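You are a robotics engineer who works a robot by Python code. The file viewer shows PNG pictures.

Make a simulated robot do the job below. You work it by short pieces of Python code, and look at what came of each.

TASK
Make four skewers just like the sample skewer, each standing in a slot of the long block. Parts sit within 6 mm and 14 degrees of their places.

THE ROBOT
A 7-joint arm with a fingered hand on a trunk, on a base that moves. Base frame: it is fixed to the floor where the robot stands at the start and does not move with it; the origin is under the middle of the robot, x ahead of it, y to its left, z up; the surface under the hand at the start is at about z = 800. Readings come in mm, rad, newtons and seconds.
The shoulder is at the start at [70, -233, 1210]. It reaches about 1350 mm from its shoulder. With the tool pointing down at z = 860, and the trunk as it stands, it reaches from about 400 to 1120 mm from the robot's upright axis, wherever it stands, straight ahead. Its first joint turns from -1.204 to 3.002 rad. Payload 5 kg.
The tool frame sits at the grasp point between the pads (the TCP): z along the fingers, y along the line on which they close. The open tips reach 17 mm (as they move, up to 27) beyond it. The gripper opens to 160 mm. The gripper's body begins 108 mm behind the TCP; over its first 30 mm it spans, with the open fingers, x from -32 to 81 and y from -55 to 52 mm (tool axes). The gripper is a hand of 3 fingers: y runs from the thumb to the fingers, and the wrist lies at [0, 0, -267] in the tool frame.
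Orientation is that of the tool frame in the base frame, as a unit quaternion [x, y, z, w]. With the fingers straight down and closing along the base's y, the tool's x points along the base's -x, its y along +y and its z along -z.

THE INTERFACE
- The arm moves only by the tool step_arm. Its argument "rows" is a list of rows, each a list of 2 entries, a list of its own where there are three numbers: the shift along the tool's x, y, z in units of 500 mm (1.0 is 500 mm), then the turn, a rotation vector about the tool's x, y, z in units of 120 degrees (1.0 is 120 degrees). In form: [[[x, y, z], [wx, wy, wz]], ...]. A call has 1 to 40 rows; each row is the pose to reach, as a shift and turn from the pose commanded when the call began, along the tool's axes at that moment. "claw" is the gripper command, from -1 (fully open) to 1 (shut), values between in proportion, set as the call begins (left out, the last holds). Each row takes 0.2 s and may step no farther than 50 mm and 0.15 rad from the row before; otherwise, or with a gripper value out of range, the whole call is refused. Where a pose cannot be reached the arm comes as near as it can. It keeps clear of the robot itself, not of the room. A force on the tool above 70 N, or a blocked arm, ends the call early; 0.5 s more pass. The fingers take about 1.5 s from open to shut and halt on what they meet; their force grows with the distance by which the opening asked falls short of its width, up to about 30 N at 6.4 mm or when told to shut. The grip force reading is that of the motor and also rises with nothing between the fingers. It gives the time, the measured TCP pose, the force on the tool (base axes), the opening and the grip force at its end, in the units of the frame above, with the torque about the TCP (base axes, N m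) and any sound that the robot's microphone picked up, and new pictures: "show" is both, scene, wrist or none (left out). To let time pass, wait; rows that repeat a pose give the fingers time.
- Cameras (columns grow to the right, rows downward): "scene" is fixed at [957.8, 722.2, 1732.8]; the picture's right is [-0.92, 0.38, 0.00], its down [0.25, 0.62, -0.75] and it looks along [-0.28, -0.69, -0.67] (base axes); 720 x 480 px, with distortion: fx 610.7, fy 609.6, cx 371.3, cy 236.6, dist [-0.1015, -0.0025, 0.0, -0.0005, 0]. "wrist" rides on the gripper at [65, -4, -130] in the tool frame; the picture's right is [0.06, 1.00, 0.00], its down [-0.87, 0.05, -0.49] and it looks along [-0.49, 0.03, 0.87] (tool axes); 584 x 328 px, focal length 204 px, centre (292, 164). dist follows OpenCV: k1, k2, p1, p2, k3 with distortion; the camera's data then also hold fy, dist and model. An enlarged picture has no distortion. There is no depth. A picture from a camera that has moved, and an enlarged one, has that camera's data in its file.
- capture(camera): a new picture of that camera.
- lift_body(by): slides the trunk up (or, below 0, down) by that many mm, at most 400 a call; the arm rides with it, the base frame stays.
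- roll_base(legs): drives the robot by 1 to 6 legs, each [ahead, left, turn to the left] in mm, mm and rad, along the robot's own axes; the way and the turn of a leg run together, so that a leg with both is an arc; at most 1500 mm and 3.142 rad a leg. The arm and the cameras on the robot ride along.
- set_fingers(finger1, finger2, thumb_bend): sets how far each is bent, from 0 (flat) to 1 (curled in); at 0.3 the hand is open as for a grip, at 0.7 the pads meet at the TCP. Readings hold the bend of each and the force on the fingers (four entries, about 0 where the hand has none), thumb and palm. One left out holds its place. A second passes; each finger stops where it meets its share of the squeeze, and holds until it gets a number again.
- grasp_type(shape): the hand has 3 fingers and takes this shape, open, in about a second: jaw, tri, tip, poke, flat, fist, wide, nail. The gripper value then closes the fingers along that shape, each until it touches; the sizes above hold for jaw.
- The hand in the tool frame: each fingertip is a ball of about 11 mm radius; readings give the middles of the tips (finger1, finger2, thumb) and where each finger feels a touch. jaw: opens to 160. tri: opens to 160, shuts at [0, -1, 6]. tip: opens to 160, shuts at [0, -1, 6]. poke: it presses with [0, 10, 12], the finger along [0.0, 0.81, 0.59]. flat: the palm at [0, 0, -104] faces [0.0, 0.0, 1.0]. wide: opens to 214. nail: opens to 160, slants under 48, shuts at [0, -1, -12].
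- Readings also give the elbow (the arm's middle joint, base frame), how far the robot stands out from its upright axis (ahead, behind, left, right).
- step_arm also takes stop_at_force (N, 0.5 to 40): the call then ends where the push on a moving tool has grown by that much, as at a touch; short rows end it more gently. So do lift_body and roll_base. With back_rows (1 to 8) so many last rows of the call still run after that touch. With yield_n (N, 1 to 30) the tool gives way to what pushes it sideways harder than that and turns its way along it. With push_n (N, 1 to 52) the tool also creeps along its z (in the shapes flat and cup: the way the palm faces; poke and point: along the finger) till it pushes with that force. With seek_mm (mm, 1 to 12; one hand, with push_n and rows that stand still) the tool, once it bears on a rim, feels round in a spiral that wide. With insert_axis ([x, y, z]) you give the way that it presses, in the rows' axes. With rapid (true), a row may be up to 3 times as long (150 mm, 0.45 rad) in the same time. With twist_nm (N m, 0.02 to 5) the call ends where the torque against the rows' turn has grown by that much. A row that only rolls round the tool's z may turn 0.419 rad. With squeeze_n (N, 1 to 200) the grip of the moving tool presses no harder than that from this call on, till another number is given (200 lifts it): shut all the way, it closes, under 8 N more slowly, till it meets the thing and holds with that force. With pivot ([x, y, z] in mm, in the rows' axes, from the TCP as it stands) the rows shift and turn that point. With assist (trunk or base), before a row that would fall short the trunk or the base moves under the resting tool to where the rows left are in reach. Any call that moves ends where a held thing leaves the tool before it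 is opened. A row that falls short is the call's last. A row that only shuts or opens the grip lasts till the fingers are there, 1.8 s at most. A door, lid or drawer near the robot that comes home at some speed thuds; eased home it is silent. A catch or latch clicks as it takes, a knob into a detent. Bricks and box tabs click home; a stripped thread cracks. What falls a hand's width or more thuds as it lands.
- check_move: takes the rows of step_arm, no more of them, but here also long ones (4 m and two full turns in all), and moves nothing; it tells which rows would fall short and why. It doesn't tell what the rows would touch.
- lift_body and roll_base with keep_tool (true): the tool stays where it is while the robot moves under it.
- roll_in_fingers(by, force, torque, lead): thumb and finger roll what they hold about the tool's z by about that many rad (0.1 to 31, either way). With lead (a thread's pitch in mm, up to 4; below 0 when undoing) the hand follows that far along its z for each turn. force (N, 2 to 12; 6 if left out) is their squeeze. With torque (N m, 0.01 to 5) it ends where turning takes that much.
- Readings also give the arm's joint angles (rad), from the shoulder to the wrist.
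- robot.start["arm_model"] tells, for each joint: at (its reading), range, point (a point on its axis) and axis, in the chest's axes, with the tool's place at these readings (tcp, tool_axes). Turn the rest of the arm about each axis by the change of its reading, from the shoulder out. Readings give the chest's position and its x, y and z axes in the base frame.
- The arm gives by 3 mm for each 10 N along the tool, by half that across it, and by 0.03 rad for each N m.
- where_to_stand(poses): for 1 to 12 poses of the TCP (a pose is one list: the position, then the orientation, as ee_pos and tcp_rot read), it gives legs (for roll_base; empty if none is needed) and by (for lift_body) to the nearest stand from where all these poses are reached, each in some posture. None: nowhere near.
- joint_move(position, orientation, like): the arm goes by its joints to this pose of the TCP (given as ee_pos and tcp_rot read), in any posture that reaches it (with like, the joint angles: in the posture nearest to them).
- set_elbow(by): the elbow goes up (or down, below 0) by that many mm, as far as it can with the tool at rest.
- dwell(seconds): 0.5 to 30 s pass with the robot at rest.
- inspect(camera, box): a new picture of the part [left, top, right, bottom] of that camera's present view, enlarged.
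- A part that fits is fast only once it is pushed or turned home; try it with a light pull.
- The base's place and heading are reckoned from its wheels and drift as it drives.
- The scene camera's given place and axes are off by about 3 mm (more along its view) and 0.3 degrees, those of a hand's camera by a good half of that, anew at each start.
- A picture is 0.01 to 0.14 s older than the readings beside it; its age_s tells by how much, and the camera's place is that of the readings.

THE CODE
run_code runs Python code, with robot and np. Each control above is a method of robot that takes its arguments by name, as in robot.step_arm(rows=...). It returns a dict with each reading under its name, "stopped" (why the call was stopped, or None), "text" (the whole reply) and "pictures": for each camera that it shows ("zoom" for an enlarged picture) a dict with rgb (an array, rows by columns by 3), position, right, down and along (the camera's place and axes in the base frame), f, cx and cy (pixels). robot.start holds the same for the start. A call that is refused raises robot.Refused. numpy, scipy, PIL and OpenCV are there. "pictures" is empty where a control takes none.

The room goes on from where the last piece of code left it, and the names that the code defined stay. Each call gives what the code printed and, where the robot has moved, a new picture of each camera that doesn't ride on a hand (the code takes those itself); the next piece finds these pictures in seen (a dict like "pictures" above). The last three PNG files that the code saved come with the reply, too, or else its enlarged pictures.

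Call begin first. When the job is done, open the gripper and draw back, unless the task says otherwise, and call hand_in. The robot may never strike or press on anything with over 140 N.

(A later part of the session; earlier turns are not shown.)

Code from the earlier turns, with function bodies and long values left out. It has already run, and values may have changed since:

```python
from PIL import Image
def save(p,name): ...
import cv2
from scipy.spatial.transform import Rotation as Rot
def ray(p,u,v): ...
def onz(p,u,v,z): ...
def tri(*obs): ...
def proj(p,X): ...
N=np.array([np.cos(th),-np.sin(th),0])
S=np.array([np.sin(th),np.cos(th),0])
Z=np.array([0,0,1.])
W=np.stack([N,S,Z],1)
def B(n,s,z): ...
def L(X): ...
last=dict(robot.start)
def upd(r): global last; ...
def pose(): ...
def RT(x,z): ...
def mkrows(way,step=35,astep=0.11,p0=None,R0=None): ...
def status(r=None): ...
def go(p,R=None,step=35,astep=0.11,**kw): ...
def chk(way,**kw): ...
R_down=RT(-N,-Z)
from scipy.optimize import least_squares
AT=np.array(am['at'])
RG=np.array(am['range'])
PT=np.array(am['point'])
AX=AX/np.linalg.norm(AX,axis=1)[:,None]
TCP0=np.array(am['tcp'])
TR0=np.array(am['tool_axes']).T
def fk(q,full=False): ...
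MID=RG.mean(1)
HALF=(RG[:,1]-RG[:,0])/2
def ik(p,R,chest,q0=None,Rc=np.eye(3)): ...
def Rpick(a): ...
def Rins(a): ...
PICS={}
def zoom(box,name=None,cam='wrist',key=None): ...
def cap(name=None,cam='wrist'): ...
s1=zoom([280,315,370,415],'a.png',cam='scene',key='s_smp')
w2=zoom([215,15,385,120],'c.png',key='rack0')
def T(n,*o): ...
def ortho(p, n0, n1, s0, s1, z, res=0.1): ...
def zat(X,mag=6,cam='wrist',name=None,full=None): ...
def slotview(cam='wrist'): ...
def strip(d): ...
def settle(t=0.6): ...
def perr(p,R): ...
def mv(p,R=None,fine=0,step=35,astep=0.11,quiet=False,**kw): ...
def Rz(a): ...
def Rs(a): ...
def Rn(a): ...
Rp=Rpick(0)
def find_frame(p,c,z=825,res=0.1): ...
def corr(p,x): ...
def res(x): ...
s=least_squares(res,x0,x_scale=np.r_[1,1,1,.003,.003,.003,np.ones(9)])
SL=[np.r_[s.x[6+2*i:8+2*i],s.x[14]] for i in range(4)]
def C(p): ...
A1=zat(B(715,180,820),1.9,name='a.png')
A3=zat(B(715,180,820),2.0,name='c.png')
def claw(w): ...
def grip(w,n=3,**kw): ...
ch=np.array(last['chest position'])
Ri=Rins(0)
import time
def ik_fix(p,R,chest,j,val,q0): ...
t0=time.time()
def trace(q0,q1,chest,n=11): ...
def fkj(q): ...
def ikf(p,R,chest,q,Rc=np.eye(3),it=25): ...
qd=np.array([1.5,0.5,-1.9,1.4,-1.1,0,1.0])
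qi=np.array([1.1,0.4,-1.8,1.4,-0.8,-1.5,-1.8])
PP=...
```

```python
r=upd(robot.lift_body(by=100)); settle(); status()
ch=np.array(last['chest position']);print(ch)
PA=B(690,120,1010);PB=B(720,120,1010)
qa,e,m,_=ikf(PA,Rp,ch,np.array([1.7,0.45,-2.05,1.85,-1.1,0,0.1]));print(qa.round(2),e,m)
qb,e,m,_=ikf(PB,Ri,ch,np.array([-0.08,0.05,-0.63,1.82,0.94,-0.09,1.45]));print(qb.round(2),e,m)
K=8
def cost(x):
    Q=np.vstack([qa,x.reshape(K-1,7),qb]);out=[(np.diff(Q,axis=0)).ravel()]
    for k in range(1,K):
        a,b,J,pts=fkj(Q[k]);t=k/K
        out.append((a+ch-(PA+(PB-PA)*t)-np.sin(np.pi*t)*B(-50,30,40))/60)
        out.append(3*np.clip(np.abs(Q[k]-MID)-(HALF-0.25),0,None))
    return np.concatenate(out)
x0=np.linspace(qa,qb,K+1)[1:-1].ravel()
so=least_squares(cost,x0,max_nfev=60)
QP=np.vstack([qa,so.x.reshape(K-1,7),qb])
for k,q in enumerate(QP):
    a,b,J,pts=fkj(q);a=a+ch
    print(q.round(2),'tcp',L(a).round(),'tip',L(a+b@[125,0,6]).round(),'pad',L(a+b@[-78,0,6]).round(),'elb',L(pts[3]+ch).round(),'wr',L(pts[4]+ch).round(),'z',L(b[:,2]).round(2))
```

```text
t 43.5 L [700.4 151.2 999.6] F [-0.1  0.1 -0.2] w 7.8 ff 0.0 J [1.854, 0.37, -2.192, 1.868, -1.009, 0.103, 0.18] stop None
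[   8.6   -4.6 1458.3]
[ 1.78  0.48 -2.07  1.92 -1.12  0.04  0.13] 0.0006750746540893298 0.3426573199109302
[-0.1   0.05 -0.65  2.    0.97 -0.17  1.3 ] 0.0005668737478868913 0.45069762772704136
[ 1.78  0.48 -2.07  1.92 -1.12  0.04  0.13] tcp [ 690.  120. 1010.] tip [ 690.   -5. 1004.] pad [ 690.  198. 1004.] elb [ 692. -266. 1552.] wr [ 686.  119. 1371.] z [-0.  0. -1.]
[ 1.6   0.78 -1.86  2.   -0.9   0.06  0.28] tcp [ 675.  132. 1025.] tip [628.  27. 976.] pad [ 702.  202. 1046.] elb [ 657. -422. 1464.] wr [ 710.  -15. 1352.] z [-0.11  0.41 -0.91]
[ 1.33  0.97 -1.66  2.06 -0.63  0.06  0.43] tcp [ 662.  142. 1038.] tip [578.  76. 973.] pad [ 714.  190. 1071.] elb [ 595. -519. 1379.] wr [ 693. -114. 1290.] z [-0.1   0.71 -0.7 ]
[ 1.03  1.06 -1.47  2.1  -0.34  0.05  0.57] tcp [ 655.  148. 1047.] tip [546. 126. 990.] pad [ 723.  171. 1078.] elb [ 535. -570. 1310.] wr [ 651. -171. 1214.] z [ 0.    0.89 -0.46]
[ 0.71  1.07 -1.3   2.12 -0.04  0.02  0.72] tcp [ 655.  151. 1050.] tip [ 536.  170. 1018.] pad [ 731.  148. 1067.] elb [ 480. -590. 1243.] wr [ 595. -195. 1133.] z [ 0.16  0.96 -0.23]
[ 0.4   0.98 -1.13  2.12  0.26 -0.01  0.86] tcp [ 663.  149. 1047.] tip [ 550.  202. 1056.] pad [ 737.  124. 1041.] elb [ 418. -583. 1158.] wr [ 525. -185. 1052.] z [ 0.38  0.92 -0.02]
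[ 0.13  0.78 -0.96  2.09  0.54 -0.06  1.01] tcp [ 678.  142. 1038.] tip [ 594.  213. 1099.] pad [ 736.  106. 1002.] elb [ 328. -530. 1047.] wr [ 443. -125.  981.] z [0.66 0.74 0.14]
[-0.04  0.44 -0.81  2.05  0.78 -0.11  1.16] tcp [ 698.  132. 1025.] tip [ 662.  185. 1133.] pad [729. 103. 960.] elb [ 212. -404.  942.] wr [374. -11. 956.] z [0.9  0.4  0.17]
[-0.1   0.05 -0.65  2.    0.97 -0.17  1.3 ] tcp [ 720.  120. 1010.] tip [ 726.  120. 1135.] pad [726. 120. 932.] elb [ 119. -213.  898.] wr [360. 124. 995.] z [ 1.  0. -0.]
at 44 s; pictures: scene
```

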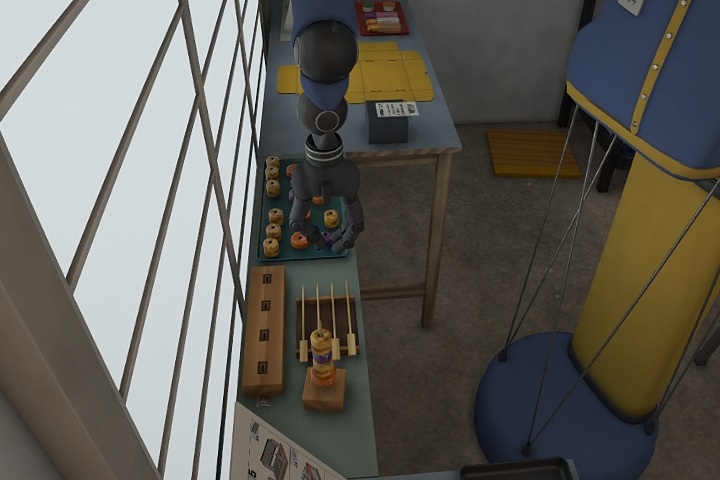

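```python
def jm(q,p=None,R=None):
    a,b,_,_=fkj(q)
    if p is None: p=a+ch
    if R is None: R=b
    r=upd(robot.joint_move(position=list(map(float,p)),orientation=list(map(float,Rot.from_matrix(R).as_quat())),like=list(map(float,q)))); status()
    dq=np.abs(np.array(r['joint angles'])-q).max()
    assert not r['stopped'] and dq<0.35,(dq,r['stopped'])
def to_level():
    for k in (2,4,6,8): jm(QP[k])
    settle()
def to_down():
    for k in (6,4,2,0): jm(QP[k])
    settle()
mv(PA,Rp)
to_level()
print(last['text'])
cap('a.png');
```

```text
t 45.4 L [ 689.9  119.1 1010.3] F [-0.7 -0.3 -0.3] w 7.8 ff 0.1 J [1.876, 0.428, -2.196, 1.937, -1.019, 0.086, 0.183] stop None
t 49.3 L [ 664.   142.9 1036.9] F [ 1.7 -0.3 -0.7] w 7.8 ff 0.1 J [1.314, 0.96, -1.611, 2.061, -0.668, 0.045, 0.431] stop None
t 52.6 L [ 655.9  150.1 1049.6] F [-0.4 -0.7  0.4] w 8.2 ff 0.0 J [0.73, 1.061, -1.304, 2.124, -0.047, 0.007, 0.716] stop None
Traceback (most recent call last):
  File "code25", line 16, in <module>
    to_level()
    ~~~~~~~~^^
  File "code25", line 10, in to_level
    for k in (2,4,6,8): jm(QP[k])
                        ~~^^^^^^^
  File "code25", line 6, in jm
    r=upd(robot.joint_move(position=list(map(float,p)),orientation=list(map(float,Rot.from_matrix(R).as_quat())),like=list(map(float,q)))); status()
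          ~~~~~~~~~~~~~~~~^^^^^^^^^^^^^^^^^^^^^^^^^^^^^^^^^^^^^^^^^^^^^^^^^^^^^^^^^^^^^^^^^^^^^^^^^^^^^^^^^^^^^^^^^^^^^^^^^^^^^^^^^^^^^^^
Refused: it found no way there; nothing moved
at 53 s; pictures: scene
```

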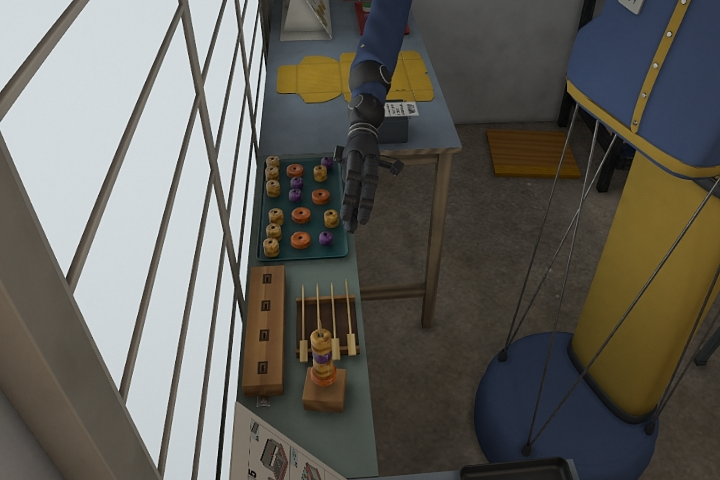

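```python
way=[(fkj(QP[k])[0]+ch,fkj(QP[k])[1]) for k in (5,6,7,8)]
r=chk(way); print({k:v for k,v in r.items() if k not in('text','pictures')})
r=chk(way+[(B(825,150,940),Ri),(B(825,150,885),Ri)])
try:
    jm(QP[5])
except robot.Refused as e: print(e)
```

```text
every row is in reach
fingertips at the last pose, as now bent (base frame): [[723.0, -117.0, 1025.0], [723.0, -117.0, 995.0], [732.0, -87.0, 1010.0]]
{'stopped': None, 'every row is in reach': '', 'fingertips at the last pose, as now bent (base frame)': [[723.0, -117.0, 1025.0], [723.0, -117.0, 995.0], [732.0, -87.0, 1010.0]]}
every row is in reach
fingertips at the last pose, as now bent (base frame): [[832.0, -120.0, 900.0], [832.0, -120.0, 870.0], [841.0, -90.0, 885.0]]
t 54.6 L [ 663.2  149.3 1046.4] F [ 0.4 -0.4  0.1] w 8.2 ff 0.0 J [0.396, 0.972, -1.101, 2.121, 0.229, -0.03, 0.853] stop None
at 55 s; pictures: scene
```

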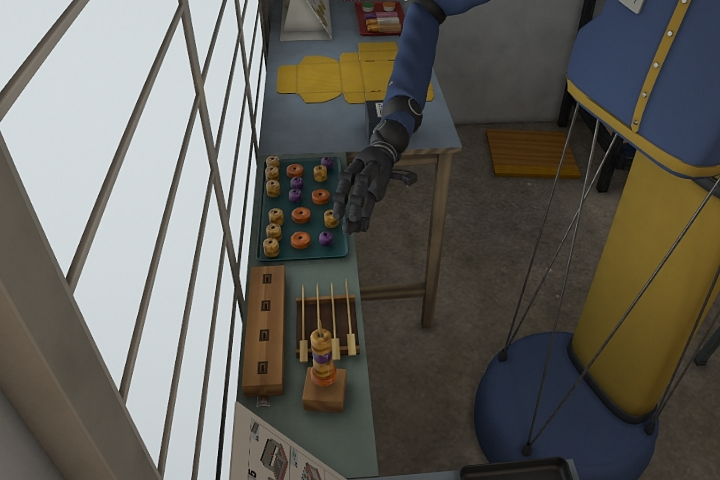

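```python
for k in (6,7,8):
    a,b,_,_=fkj(QP[k])
    mv(a+ch,b); print('elbow',L(last['elbow']).round())
cap('a.png');
```

```text
t 56.8 L [ 678.   141.8 1037.2] F [0.1 0.  0.4] w 8.2 ff 0.0 J [0.18, 0.784, -1.019, 2.091, 0.576, -0.075, 1.016] stop None
elbow [ 336. -530. 1053.]
t 59.1 L [ 696.6  132.1 1025.6] F [-0.6  0.6 -0.6] w 8.2 ff 0.0 J [0.04, 0.494, -0.918, 2.047, 0.876, -0.143, 1.168] stop None
elbow [ 250. -417.  949.]
t 62.2 L [ 721.1  120.1 1012.6] F [-0.5 -1.1 -1. ] w 8.2 ff 0.2 J [0.002, 0.15, -0.791, 1.983, 1.141, -0.222, 1.342] stop None
elbow [ 181. -247.  902.]
at 62 s; pictures: scene, a.png
```

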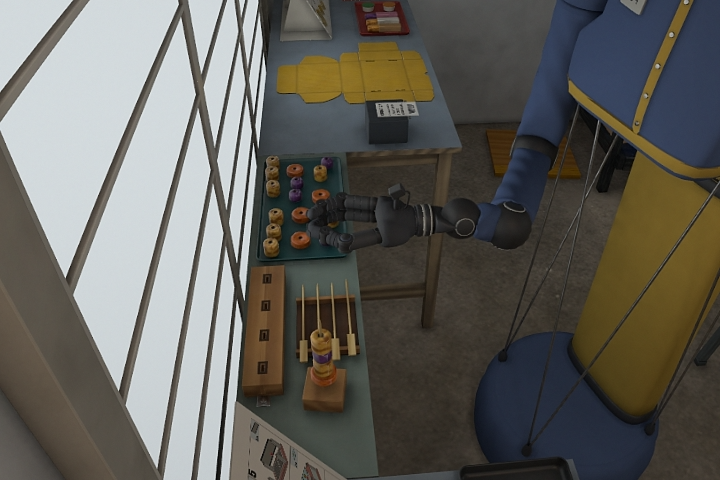

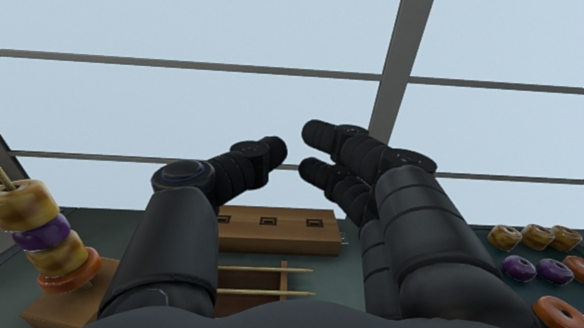

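```python
L1=cap()
def slot_meas(i,name=None):
    z=zat(W@SL[i],6,name=name)
    c,sc_,sz=find_frame(C(z),SL[i],z=SL[i][2])
    print('slot',i,c.round(2),'d',(c-SL[i]).round(2),round(sc_,2),np.round(sz,2)); return c
slot_meas(0);slot_meas(1)
mv(B(800,150,940),Ri); slot_meas(1); L2=cap('a.png')
mv(B(640,250,900),Ri); 
zat(B(720,345,900),1.3,name='b.png'); E1=zat(B(720,345,850),4,name='c.png'); E0=cap()
print(last['elbow'])
```

```text
slot 0 [832.03  75.41 836.1 ] d [ 1.5  -0.12  0.  ] 0.78 [27.69 17.95]
slot 1 [831.65 149.78 836.1 ] d [ 1.16 -0.13  0.  ] 0.78 [27.67 17.91]
t 64.7 L [799.1 148.9 938.7] F [ 0.1 -0.7  0.4] w 8.2 ff 0.0 J [0.096, 0.124, -0.749, 1.714, 1.063, -0.199, 1.538] stop None
slot 1 [830.69 151.35 836.1 ] d [0.2  1.44 0.  ] 0.78 [27.64 17.94]
t 67.0 L [639.2 250.1 897.5] F [ 0.3 -0.1  0.2] w 8.2 ff 0.0 J [-0.031, -0.045, -0.906, 1.648, 1.208, 0.016, 1.468] stop None
[78.1, -178.2, 900.6]
at 67 s; pictures: scene, a.png, b.png, c.png
```

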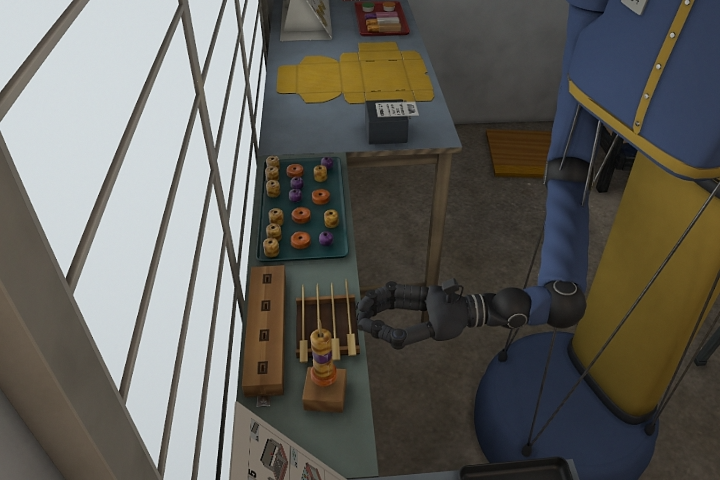

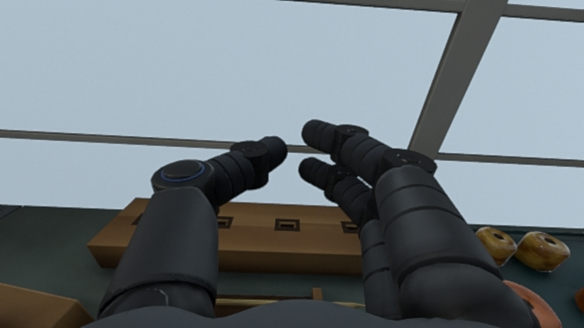

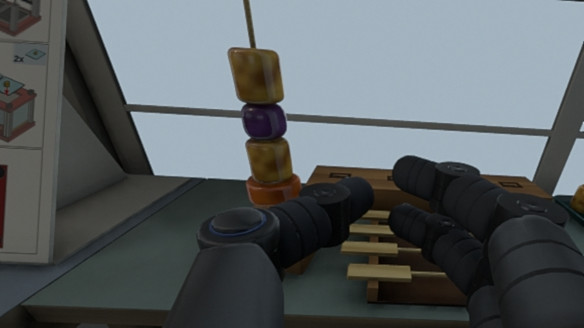

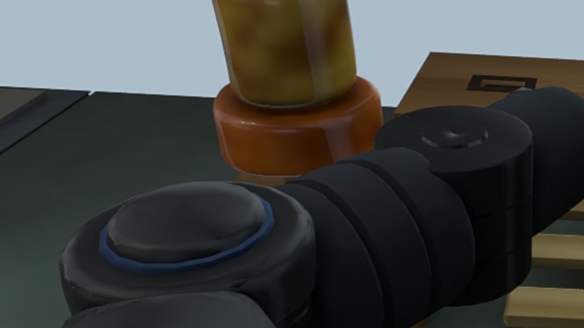

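```python
grip(120,5)
mv(B(620,290,880),Ri)
E2=zat(B(720,345,855),3.5,name='a.png'); E3=zat(B(720,345,925),1.3,name='b.png')
T('mullion/bar',(C(L1),381,80),(C(L2),458,13))
T('mullion/bar r',(C(L1),409,82),(C(L2),503,15))
T('mullion/bar2',(C(L2),435,159),(C(E0),*proj(C(E0),B(900,-30,800))))
save(E0,'c.png')
```

```text
w 114.9 ff 0.1 [[15.2, 69.5, 6.2], [-15.0, 70.1, 6.4], [-0.3, -72.1, 4.8]] [0.0, 0.0, 0.0, 0.0, 0.0, 0.0] None
t 74.4 L [620.1 292.  882.2] F [-0.2  0.4 -0.6] w 115.0 ff 0.0 J [-0.007, -0.099, -0.949, 1.539, 1.253, 0.052, 1.503] stop None
mullion/bar [ 927.1  -11.9 1045.5] [0.1, 0.1]
mullion/bar r [ 919.8  -52.2 1045.6] [0.4, 0.4]
mullion/bar2 [1420.2 -434.3  610.4] [37.6, 37.6]
at 74 s; pictures: scene, a.png, b.png, c.png
```

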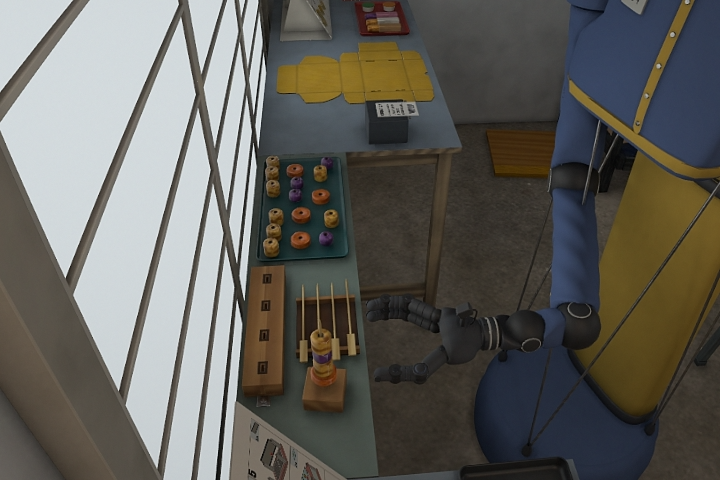

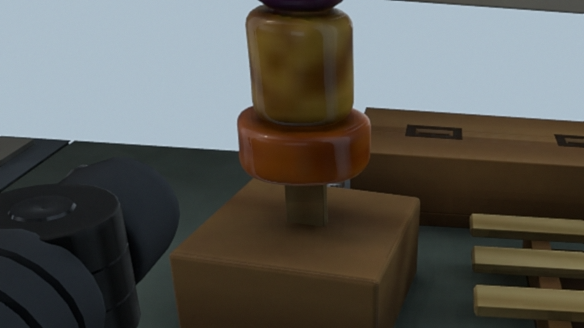

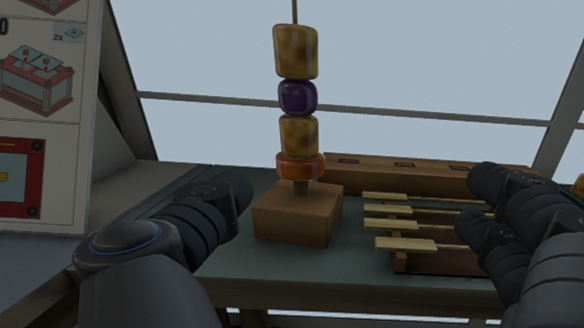

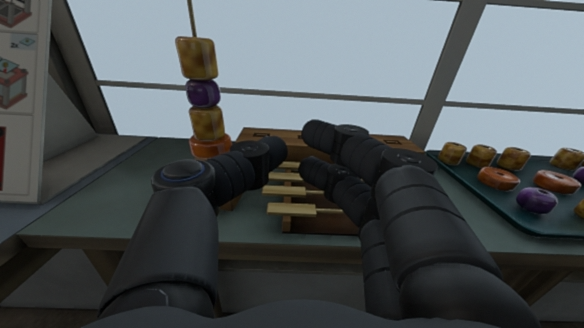

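```python
def qpose(k):
    a,b,_,_=fkj(QP[k]); return a+ch,b
def jtry(k):
    try: jm(QP[k])
    except robot.Refused as e:
        print('refused',k,e); mv(*qpose(k))
def to_level():
    for k in (2,4,5): jtry(k)
    settle()
    for k in (6,7,8): mv(*qpose(k),quiet=k<8)
def to_down():
    for k in (8,7,6): mv(*qpose(k),quiet=k>6)
    for k in (5,4,2,0): jtry(k)
    settle()
grip(14,5)
mv(B(640,150,1000),Ri)
to_down()
mv(B(668.5,190,860),Rp,fine=1)
G=zat(B(668.5,200,816.5),2.5,name='a.png'); cap('b.png'); print(last['fingertips'],last['width'])
```

```text
w 14.6 ff 0.1 [[14.5, 17.1, 6.2], [-15.6, 17.2, 5.7], [-0.1, -19.1, 4.8]] [0.1, 0.1, 0.1, 0.0, 0.0, 0.1] None
t 79.9 L [642.5 148.7 998.8] F [-0.  -0.3 -0.3] w 14.8 ff 0.0 J [-0.091, 0.086, -0.864, 2.004, 1.19, -0.108, 1.279] stop None
POSE ERROR 4.6 0.006
t 87.4 L [ 679.6  141.1 1036.5] F [0.4 0.2 0.5] w 14.8 ff 0.0 J [0.168, 0.78, -0.998, 2.089, 0.56, -0.07, 1.012] stop None
t 88.9 L [ 663.1  149.6 1046.4] F [0.8 0.  0.2] w 14.8 ff 0.1 J [0.374, 0.967, -1.073, 2.122, 0.216, -0.026, 0.853] stop None
t 91.0 L [ 655.5  149.9 1049.1] F [ 0.4 -0.2 -1. ] w 14.8 ff 0.0 J [0.707, 1.059, -1.278, 2.124, -0.061, 0.007, 0.716] stop None
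t 94.3 L [ 662.5  140.  1037.4] F [-0.1  0.8  0.3] w 14.8 ff 0.1 J [1.286, 0.962, -1.587, 2.063, -0.677, 0.033, 0.426] stop None
t 97.0 L [ 690.4  120.7 1010. ] F [-1.  -0.2 -0.4] w 14.8 ff 0.0 J [1.754, 0.489, -2.026, 1.916, -1.169, 0.03, 0.133] stop None
t 100.7 L [668.3 189.6 859.9] F [ 0.3 -0.1  0.1] w 14.8 ff 0.1 J [1.525, 0.319, -2.077, 1.709, -1.061, -0.117, 0.108] stop None
[[14.5, 17.1, 6.2], [-15.6, 17.2, 5.7], [-0.1, -19.1, 4.8]] 14.8
at 101 s; pictures: scene, a.png, b.png
```

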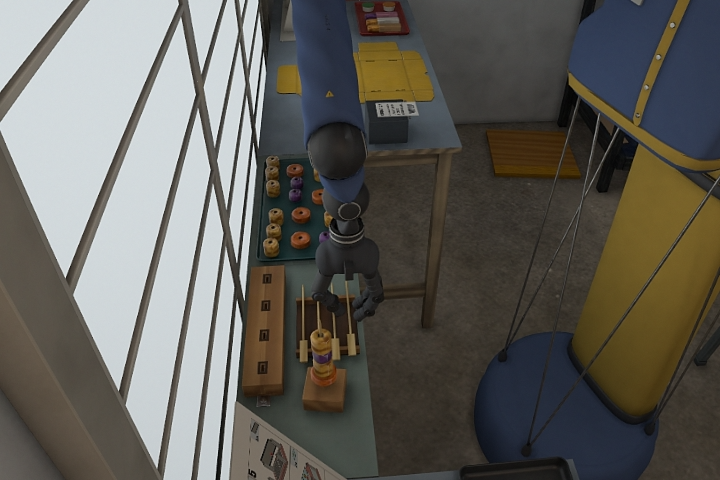

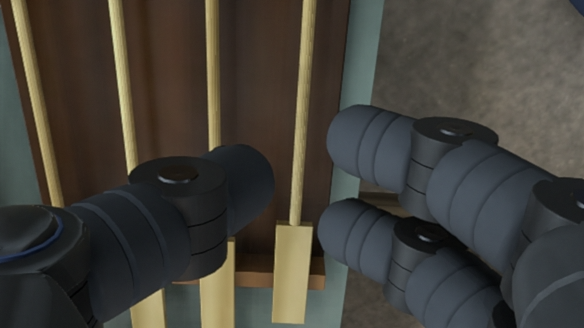

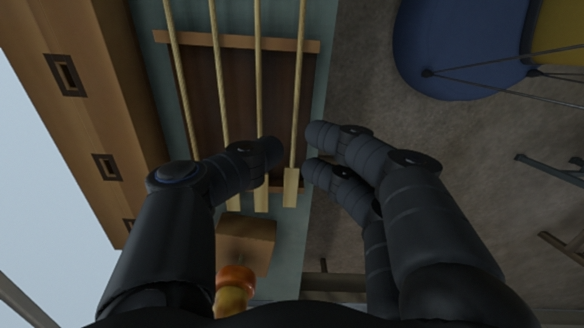

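```python
def overlay(p,name,pts=(),tips=True):
    im=np.ascontiguousarray(p['rgb'].astype(np.uint8)); q=C(p); P0,R0=p['tcp']
    if tips:
        for t in last['fingertips']:
            X=P0+R0@np.array(t); d=X-q['position']; d0=d/np.linalg.norm(d)
            e1=np.cross(d0,[0.3,0.5,0.8]);e1/=np.linalg.norm(e1);e2=np.cross(d0,e1)
            c=np.array([proj(q,X+11*(np.cos(a)*e1+np.sin(a)*e2)) for a in np.linspace(0,6.283,40)])
            cv2.polylines(im,[c.round().astype(np.int32)],True,(0,255,0),1)
    for X in pts:
        u,v=proj(q,X); cv2.drawMarker(im,(int(round(u)),int(round(v))),(255,0,0),cv2.MARKER_CROSS,10,1)
    Image.fromarray(im).save(name)
def shaft_meas(p,n,z=816.5,ss=(150,165,180,195,210)):
    out=[]
    for s_ in ss:
        im=ortho(C(p),n-6,n+6,s_-3,s_+3,z,0.05).astype(float)
        pr=(im[...,0]+im[...,1]-im[...,2]).mean(1)
        m=pr>(pr.max()*0.35+pr.min()*0.65); i=np.where(m)[0]
        out.append((s_,round(n-6+(i[0]+i[-1])/2*0.05,2),round((i[-1]-i[0])*0.05,2)))
    return out
overlay(G,'a.png',[B(668.5,224,816.5),B(668.5,180,816.5)])
print(shaft_meas(G,668.5))
print(L(pose()[1]).round(4))
```

```text
[(150, np.float64(667.32), np.float64(4.15)), (165, np.float64(667.32), np.float64(4.05)), (180, np.float64(667.4), np.float64(4.0)), (195, np.float64(667.3), np.float64(4.2)), (210, np.float64(667.3), np.float64(4.2))]
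[[-0.0025 -1.     -0.0016]
 [-1.      0.0025  0.0012]
 [-0.0012  0.0016 -1.    ]]
at 101 s; pictures: a.png
```

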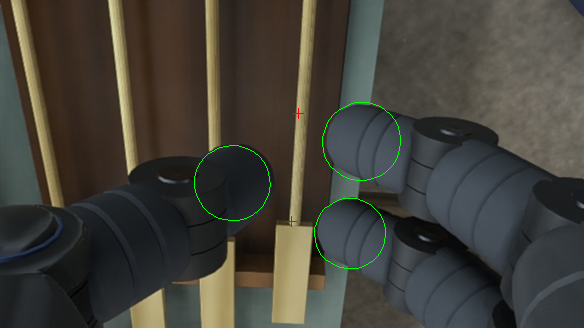

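```python
P0,R0=G['tcp']
tipX=[P0+R0@np.array(t) for t in last['fingertips']]
tipuv=[proj(C(G),X)+np.array([3.8,1.0]) for X in tipX]
def res2(x):
    o=[(proj(corr(G,x[:6]),X)-uv)/G['f']*150*2 for X,uv in zip(tipX,tipuv)]
    return np.r_[res(x),np.ravel(o)]
s2_=least_squares(res2,s.x,x_scale=np.r_[1,1,1,.003,.003,.003,np.ones(9)]);print(s2_.x.round(4))
XC=s2_.x[:6].copy(); SL=[np.r_[s2_.x[6+2*i:8+2*i],s2_.x[14]] for i in range(4)]
print(shaft_meas(G,668.5))
grip(7,4)
mv(B(667.3,195,839),Rp,fine=2)
G=zat(B(668.5,200,816.5),4,name='a.png'); overlay(G,'a.png',[B(668.5,224,816.5)]); print(shaft_meas(G,668.5,ss=(172,180,190,200,210,218)),last['fingertips'],last['width'])
```

```text
[-1.909400e+00 -5.574000e-01  3.228000e-01  1.000000e-03 -2.000000e-04
  2.800000e-03  8.302514e+02  7.529700e+01  8.304670e+02  1.495416e+02
  8.305305e+02  2.235863e+02  8.306062e+02  2.977385e+02  8.358389e+02]
[(150, np.float64(668.05), np.float64(4.1)), (165, np.float64(668.08), np.float64(4.05)), (180, np.float64(668.15), np.float64(4.0)), (195, np.float64(668.08), np.float64(4.15)), (210, np.float64(668.12), np.float64(4.15))]
w 5.6 ff 0.1 [[15.0, 12.8, 6.1], [-14.9, 13.1, 6.2], [-0.1, -15.3, 4.7]] [0.0, 0.0, 0.1, 0.0, 0.1, 0.1] None
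t 105.5 L [667.  194.6 838.8] F [ 0.4 -0.3 -0.1] w 5.6 ff 0.0 J [1.497, 0.3, -2.082, 1.677, -1.054, -0.133, 0.099] stop None
[(172, np.float64(668.32), np.float64(3.95)), (180, np.float64(668.55), np.float64(3.6)), (190, np.float64(668.32), np.float64(4.05)), (200, np.float64(668.32), np.float64(4.25)), (210, np.float64(668.38), np.float64(4.05)), (218, np.float64(668.4), np.float64(4.1))] [[15.0, 12.8, 6.1], [-14.9, 13.1, 6.2], [-0.1, -15.7, 5.2]] 5.6
at 106 s; pictures: scene, a.png
```

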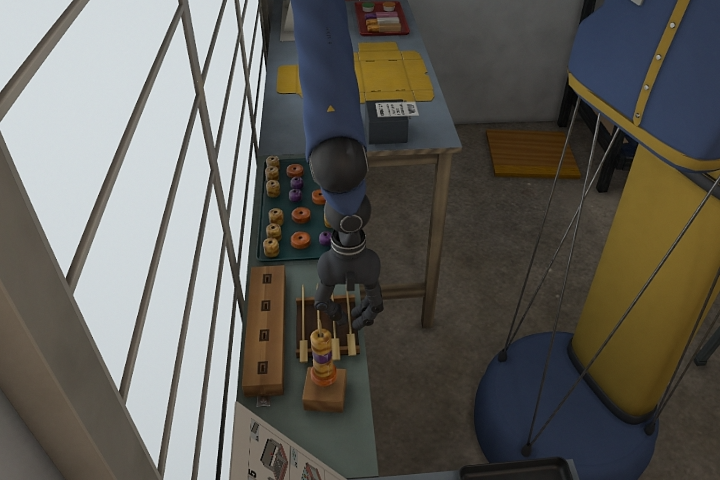

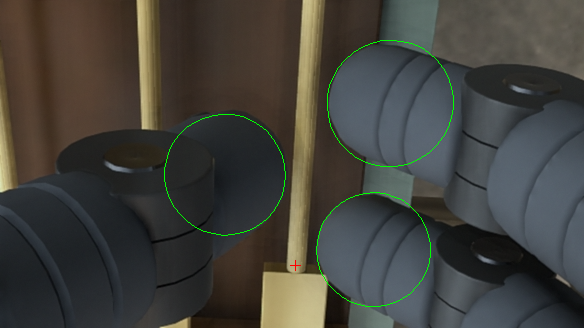

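```python
mv(B(667.0,194.6,822.5),Rp,step=4,stop_at_force=4)
print(last['finger forces'])
G=zat(B(668.5,200,816.5),3,name='a.png'); overlay(G,'a.png',[B(668.5,224,816.5)]); print(shaft_meas(G,668.5,ss=(165,170,215,220)),last['fingertips'],last['width'])
zat(B(668,195,820),6,cam='scene',name='b.png');
```

```text
STOPPED stopped in row 5: the force on the tool changed by as much as was asked; the commanded pose now lies on the row's line, as far along as the tool got
t 107.3 L [666.8 193.1 823.3] F [-0.3 -0.4  1. ] w 5.7 ff 0.0 J [1.478, 0.302, -2.087, 1.66, -1.033, -0.141, 0.07] stop stopped in row 5: the force on the tool changed by as much as was asked; the commanded pose now lies on the row's line, as far along as the tool got
[0.0, 0.0, 0.0, 0.1, 1.3, 0.1]
[(165, np.float64(668.42), np.float64(4.15)), (170, np.float64(668.48), np.float64(4.05)), (215, np.float64(668.65), np.float64(4.0)), (220, np.float64(668.6), np.float64(4.1))] [[15.0, 12.8, 6.1], [-14.9, 13.1, 6.2], [0.5, -15.6, 4.7]] 5.7
at 107 s; pictures: scene, a.png, b.png
```

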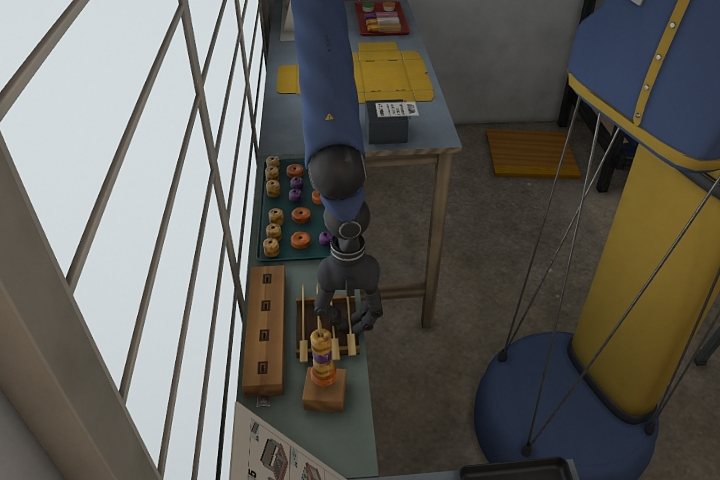

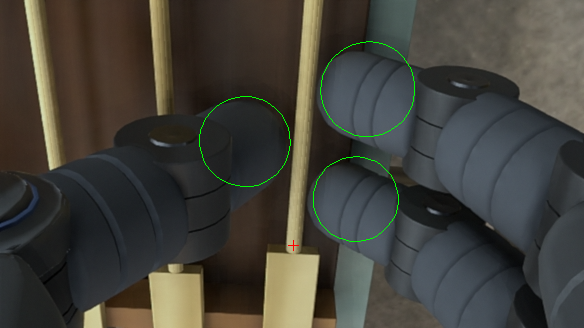

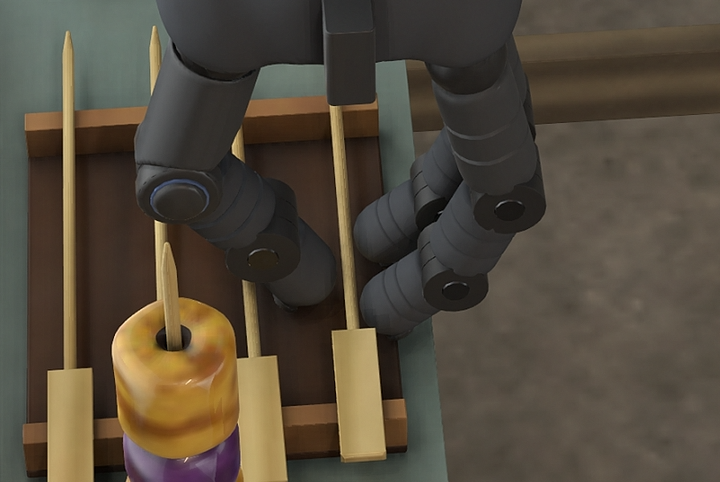

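```python
grip(0,4,squeeze_n=12); status()
p,R=pose()
mv(p+Z*12,Rp,step=4); print(last['width'],last['finger_force'],last['finger forces'])
mv(p+Z*60,Rp,step=15); print(last['width'],last['finger_force'],last['finger forces'],last['fingertips'])
G=zat(pose()[0]+pose()[1]@[-35,0,6],2.5,name='a.png')
zat(pose()[0],4,cam='scene',name='b.png');
```

```text
w 0.0 ff 12.1 [[15.4, 4.2, 5.3], [-14.5, 4.7, 4.4], [-0.4, -5.9, 3.7]] [0.0, 0.0, 0.1, 0.1, 0.0, 0.0] None
t 108.9 L [666.9 193.1 822.9] F [ 0.3 -0.6  0.4] w 0.0 ff 12.1 J [1.477, 0.302, -2.087, 1.658, -1.033, -0.141, 0.07] stop None
t 110.5 L [667.4 194.1 834.8] F [0.3 0.3 0. ] w 0.0 ff 11.1 J [1.489, 0.307, -2.077, 1.674, -1.047, -0.136, 0.086] stop None
0.0 11.1 [0.0, 0.1, 0.1, 0.0, 0.0, 0.0]
t 112.4 L [668.  193.6 883.6] F [0.1 0.6 0. ] w 0.0 ff 12.1 J [1.543, 0.325, -2.044, 1.73, -1.103, -0.106, 0.124] stop None
0.0 12.1 [0.0, 0.0, 0.0, 0.0, 0.0, 0.0] [[15.4, 4.2, 5.3], [-14.5, 4.7, 4.4], [-0.4, -5.9, 3.7]]
at 112 s; pictures: scene, a.png, b.png
```

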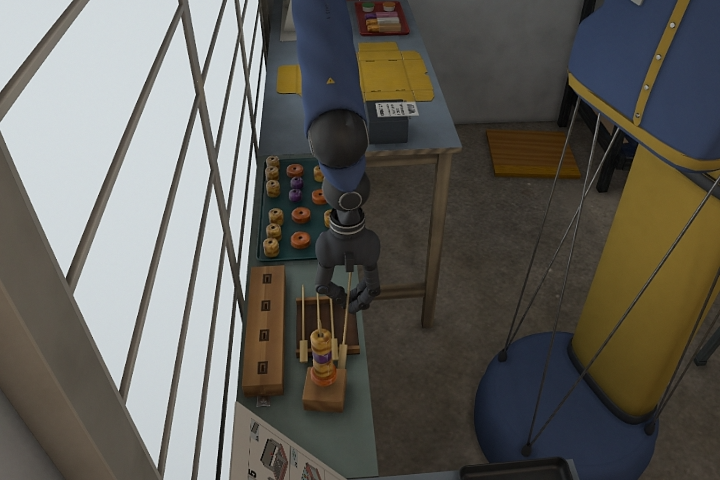

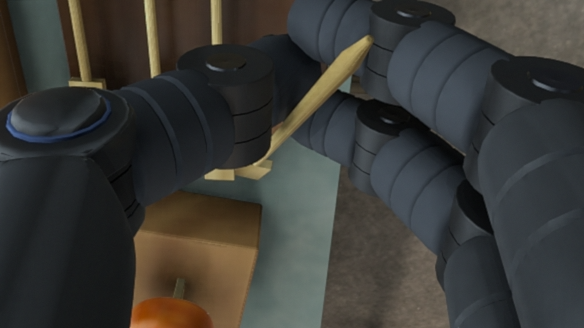

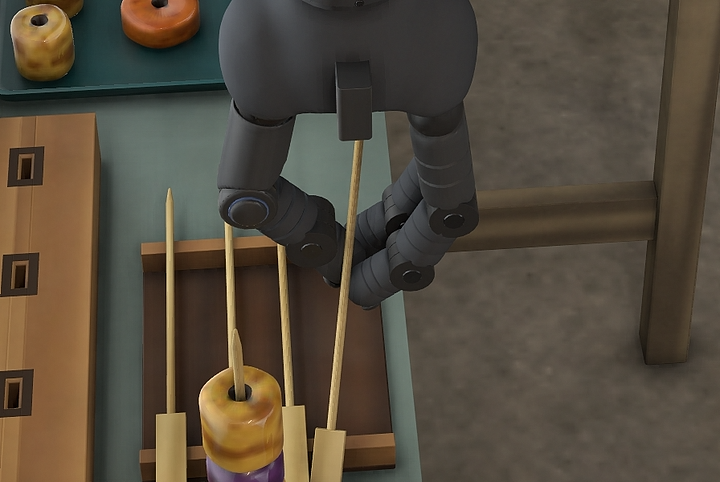

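```python
H1=zat(B(680,240,840),4,cam='scene',name='a.png')
H2=cap('b.png')
H3=zat(B(690,260,820),6,name='c.png')
print(last['text'])
```

```text
time_s: 112.4
ee_pos: [695.3, -15.3, 883.6]
tcp_rot: [-0.59, 0.807, -0.002, -0.001]
ft_force: [0.3, 0.5, 0.0]
mean force: [0.05, 0.11, -0.34]
wrist_torque: [-0.02, 0.03, 0.01]
width: 0.0
finger_force: 12.1
shape: jaw
bend: [0.72, 0.72, 0.72]
finger forces: [0.0, 0.0, 0.0, 0.0, 0.0, 0.0]
fingertips: [[15.4, 4.2, 5.3], [-14.5, 4.7, 4.4], [-0.4, -5.9, 3.7]]
joint angles: [1.543, 0.325, -2.044, 1.73, -1.103, -0.106, 0.124]
elbow: [612.6, -382.1, 1442.5]
trunk travel left (down, up): [-867.0, 73.0]
robot x, y, heading: [-1.6, -2.7, 0.003]
stands out: [767.0, 280.0, 280.0, 473.0]
chest position: [7.6, -4.1, 1476.3]
chest axes: [[1.0, 0.0, -0.005], [0.0, 1.0, 0.0026], [0.005, -0.0026, 1.0]]
at 112 s; pictures: a.png, b.png, c.png
```

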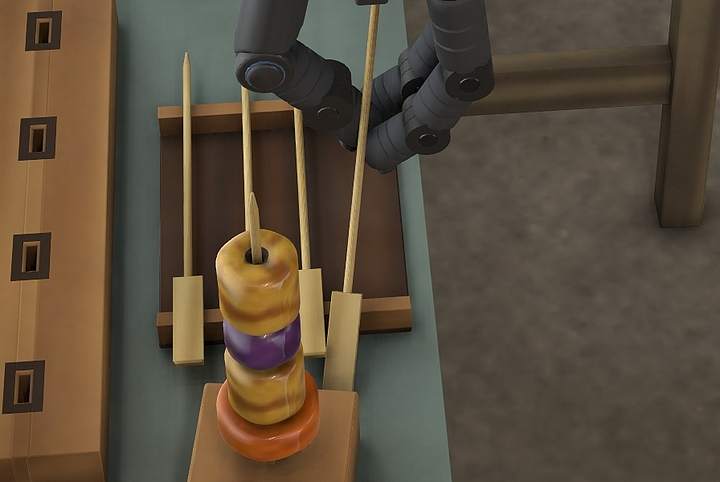

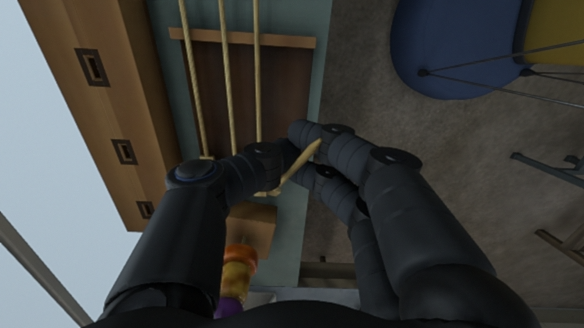

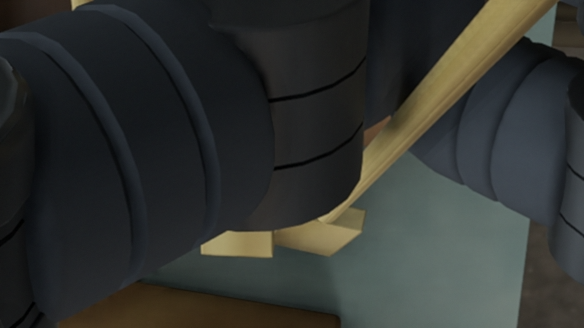

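```python
sobs=[]
for i in range(4):
    z=zat(W@SL[i],6,cam='scene')
    o,d=ray(z,*proj(z,W@SL[i])); 
    guess=np.array([[837.9,72.3,822.4],[836.7,150.6,825.2],[836.2,227.3,826.9],[835.9,303.4,828.2]][i])
    g=L(onz(z,*proj(z,W@guess),SL[i][2]))
    c,sc_,sz=find_frame(z,g,z=SL[i][2]); print(c.round(2),(c-SL[i]).round(2),sc_,np.round(sz,2))
    sobs.append((z,proj(z,W@c),W@SL[i]))
def ress(x):
    return np.r_[np.ravel([(proj(corr(p,x),X)-uv)/p['f']*1100/0.4 for p,uv,X in sobs]),x[:3]/[3,3,6],x[3:]/0.005]
ss=least_squares(ress,np.zeros(6),x_scale=[1,1,1,.003,.003,.003]);XS=ss.x;print(XS.round(4),ss.fun.round(1))
def CS(p): return corr(p,XS)
h1=CS(H1);h3=C(H3)
T('pad end (robot side)',(h1,352,392),(h3,332,256))
T('sample tip',(CS(s1),337,21),(C(PICS['smp0']),446,171))
for z_ in (800,810): print(L(onz(h3,332,256,z_)).round(1),L(onz(h3,276,243,z_)).round(1))
print('shoulder',[L(onz(h1,345,292,z_)).round(1) for z_ in (820,830,840,850)])
print('shoulder w',[L(onz(h3,330,215,z_)).round(1) for z_ in (820,830,840,850)])
print('sample block',L(onz(h1,204,384,836)).round(1),L(onz(h1,358,392,836)).round(1), L(onz(h3,340,316,800)).round(1))
for nm,(p,z0) in dict(far=(w2,817),a1=(A1,817),a3=(A3,817)).items():
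    v=[np.mean([q[1] for q in shaft_meas(p,n_,z0,ss=(150,170,190,210))]) for n_ in (668.5,698.5,728.5,758.5)]
    print(nm,L(p['position']).round(),np.round(v,2),np.diff(v).round(2),(v[3]-v[0])/3)
v=[np.mean([q[1] for q in shaft_meas(H2,n_,817,ss=(135,150,165))]) for n_ in (698.5,728.5,758.5)];print(L(H2['position']),v,(v[2]-v[0])/2)
```

```text
[835.8   85.1  835.84] [5.55 9.8  0.  ] 0.8000014424324036 [28.02 17.91]
[835.7  159.44 835.84] [5.23 9.9  0.  ] 0.8137162923812866 [27.97 17.97]
[835.5  234.18 835.84] [ 4.97 10.6   0.  ] 0.8058266043663025 [28.   17.95]
[835.39 308.64 835.84] [ 4.79 10.9   0.  ] 0.8178535103797913 [27.98 17.98]
[ 1.13100e-01 -2.71730e+00  1.18255e+01  2.90000e-03  3.00000e-03
  1.50000e-03] [ 0.2  0.5 -0.   0.6 -0.1 -0.4 -0.  -0.7  0.  -0.9  2.   0.6  0.6  0.3]
pad end (robot side) [684.6 291.8 805.5] [0.3, 0.3]
sample tip [ 721.3  341.4 1006.7] [1.3, 1.3]
[685.1 296.1 800. ] [697.3 293.2 800. ]
[684.6 288.2 810. ] [696.2 285.5 810. ]
shoulder [array([684.5, 245.2, 820. ]), array([684.7, 253.2, 830. ]), array([684.8, 261.1, 840. ]), array([684.9, 269. , 850. ])]
shoulder w [array([684.7, 270.3, 820. ]), array([684.1, 262.9, 830. ]), array([683.6, 255.6, 840. ]), array([683. , 248.2, 850. ])]
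sample block [750.3 303.9 836. ] [682.  314.4 836. ] [683.  312.9 800. ]
far [ 683.  166. 1160.] [668.9  699.39 729.58 759.67] [30.49 30.19 30.09] 30.25666666666662
a1 [ 743.  123. 1060.] [669.18 699.62 729.72 759.8 ] [30.43 30.11 30.07] 30.20416666666665
a3 [ 655.  169. 1061.] [668.01 698.5  728.68 758.73] [30.48 30.19 30.04] 30.23916666666666
[ 672.2936438   128.08632443 1013.4       ] [np.float64(703.0333333333333), np.float64(730.3666666666667), np.float64(760.5866666666666)] 28.776666666666642
at 112 s; pictures: 229_zoom.png, 231_zoom.png, 233_zoom.png
```

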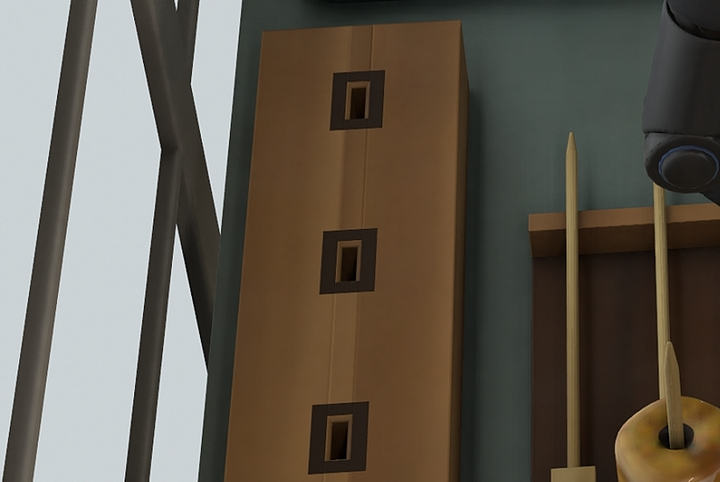

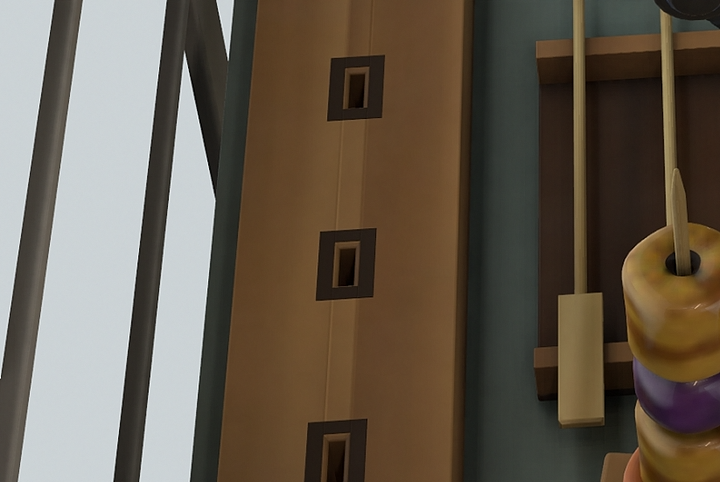

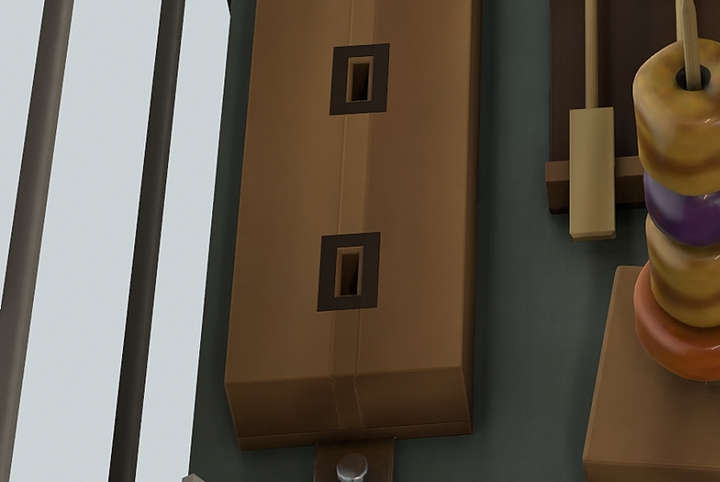

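```python
def overlay(p,name,pts=(),tips=True,cam='wrist'):
    im=np.ascontiguousarray(p['rgb'].astype(np.uint8)); q=C(p) if cam=='wrist' else CS(p); P0,R0=p['tcp']
    if tips:
        for t in last['fingertips']:
            X=P0+R0@np.array(t); d=X-q['position']; d0=d/np.linalg.norm(d)
            e1=np.cross(d0,[0.3,0.5,0.8]);e1/=np.linalg.norm(e1);e2=np.cross(d0,e1)
            c=np.array([proj(q,X+11*(np.cos(a)*e1+np.sin(a)*e2)) for a in np.linspace(0,6.283,40)])
            cv2.polylines(im,[c.round().astype(np.int32)],True,(0,255,0),1)
    for X in pts:
        u,v=proj(q,X); cv2.drawMarker(im,(int(round(u)),int(round(v))),(255,0,0),cv2.MARKER_CROSS,10,1)
    Image.fromarray(im).save(name)
z=zat(B(680,215,860),6,cam='scene'); overlay(z,'a.png',[B(729,232,819),B(759,232,819),B(759,82,817)],cam='scene')
mv(B(673,195,858),Rp,step=3,stop_at_force=4)
zat(B(690,215,830),4.5,cam='scene',name='b.png'); cap('c.png');
```

```text
t 115.2 L [672.4 195.4 856.9] F [0.4 0.2 0.3] w 0.0 ff 11.6 J [1.52, 0.318, -2.066, 1.695, -1.065, -0.113, 0.089] stop None
at 115 s; pictures: scene, a.png, b.png, c.png
```

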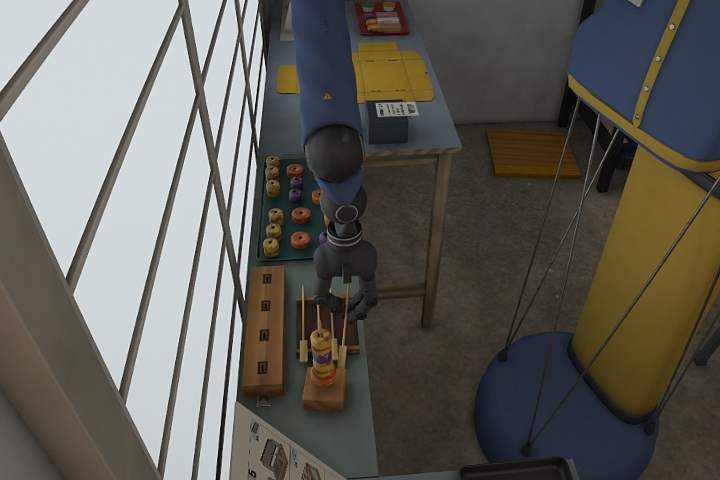

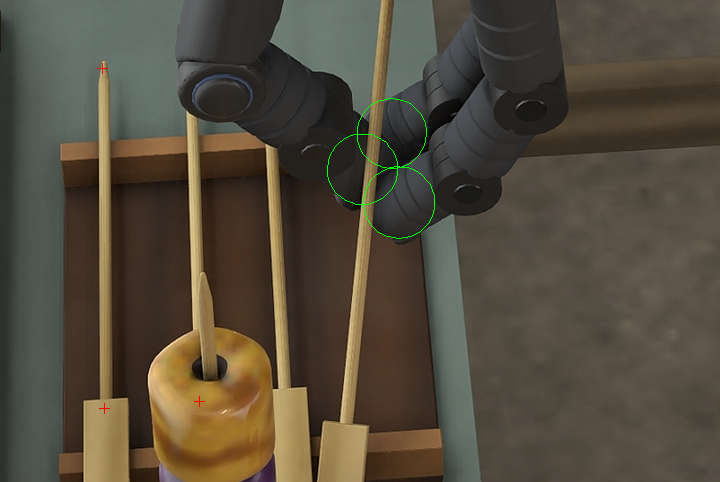

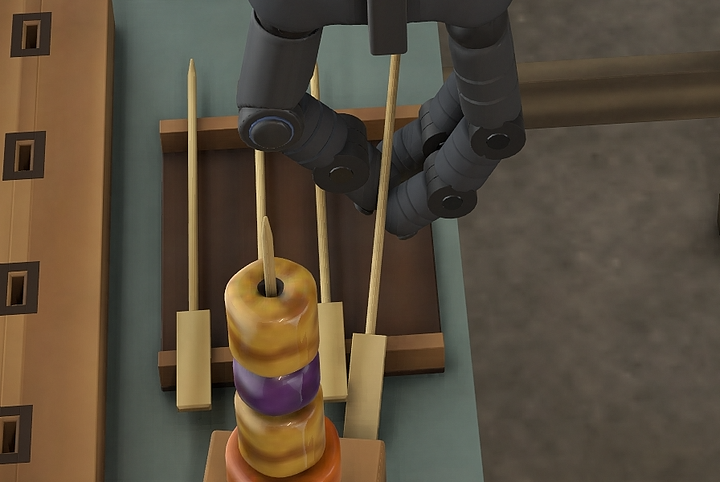

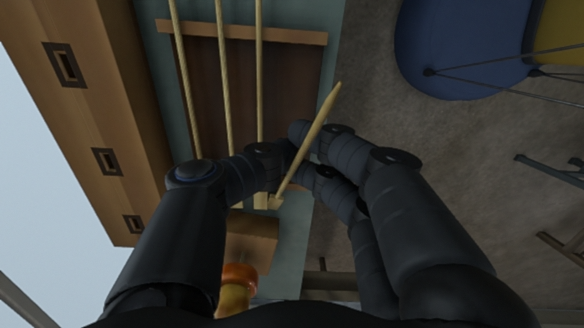

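```python
mv(B(680,195,834),Rp,step=3,stop_at_force=4)
z=zat(B(690,200,830),4.5,cam='scene',name='b.png'); f=cap(); zoom([200,0,400,220],'c.png');
```

```text
t 118.0 L [679.3 195.7 835. ] F [0.5 0.6 0.3] w 0.0 ff 11.6 J [1.494, 0.305, -2.075, 1.653, -1.054, -0.122, 0.073] stop None
at 118 s; pictures: scene, b.png, c.png
```

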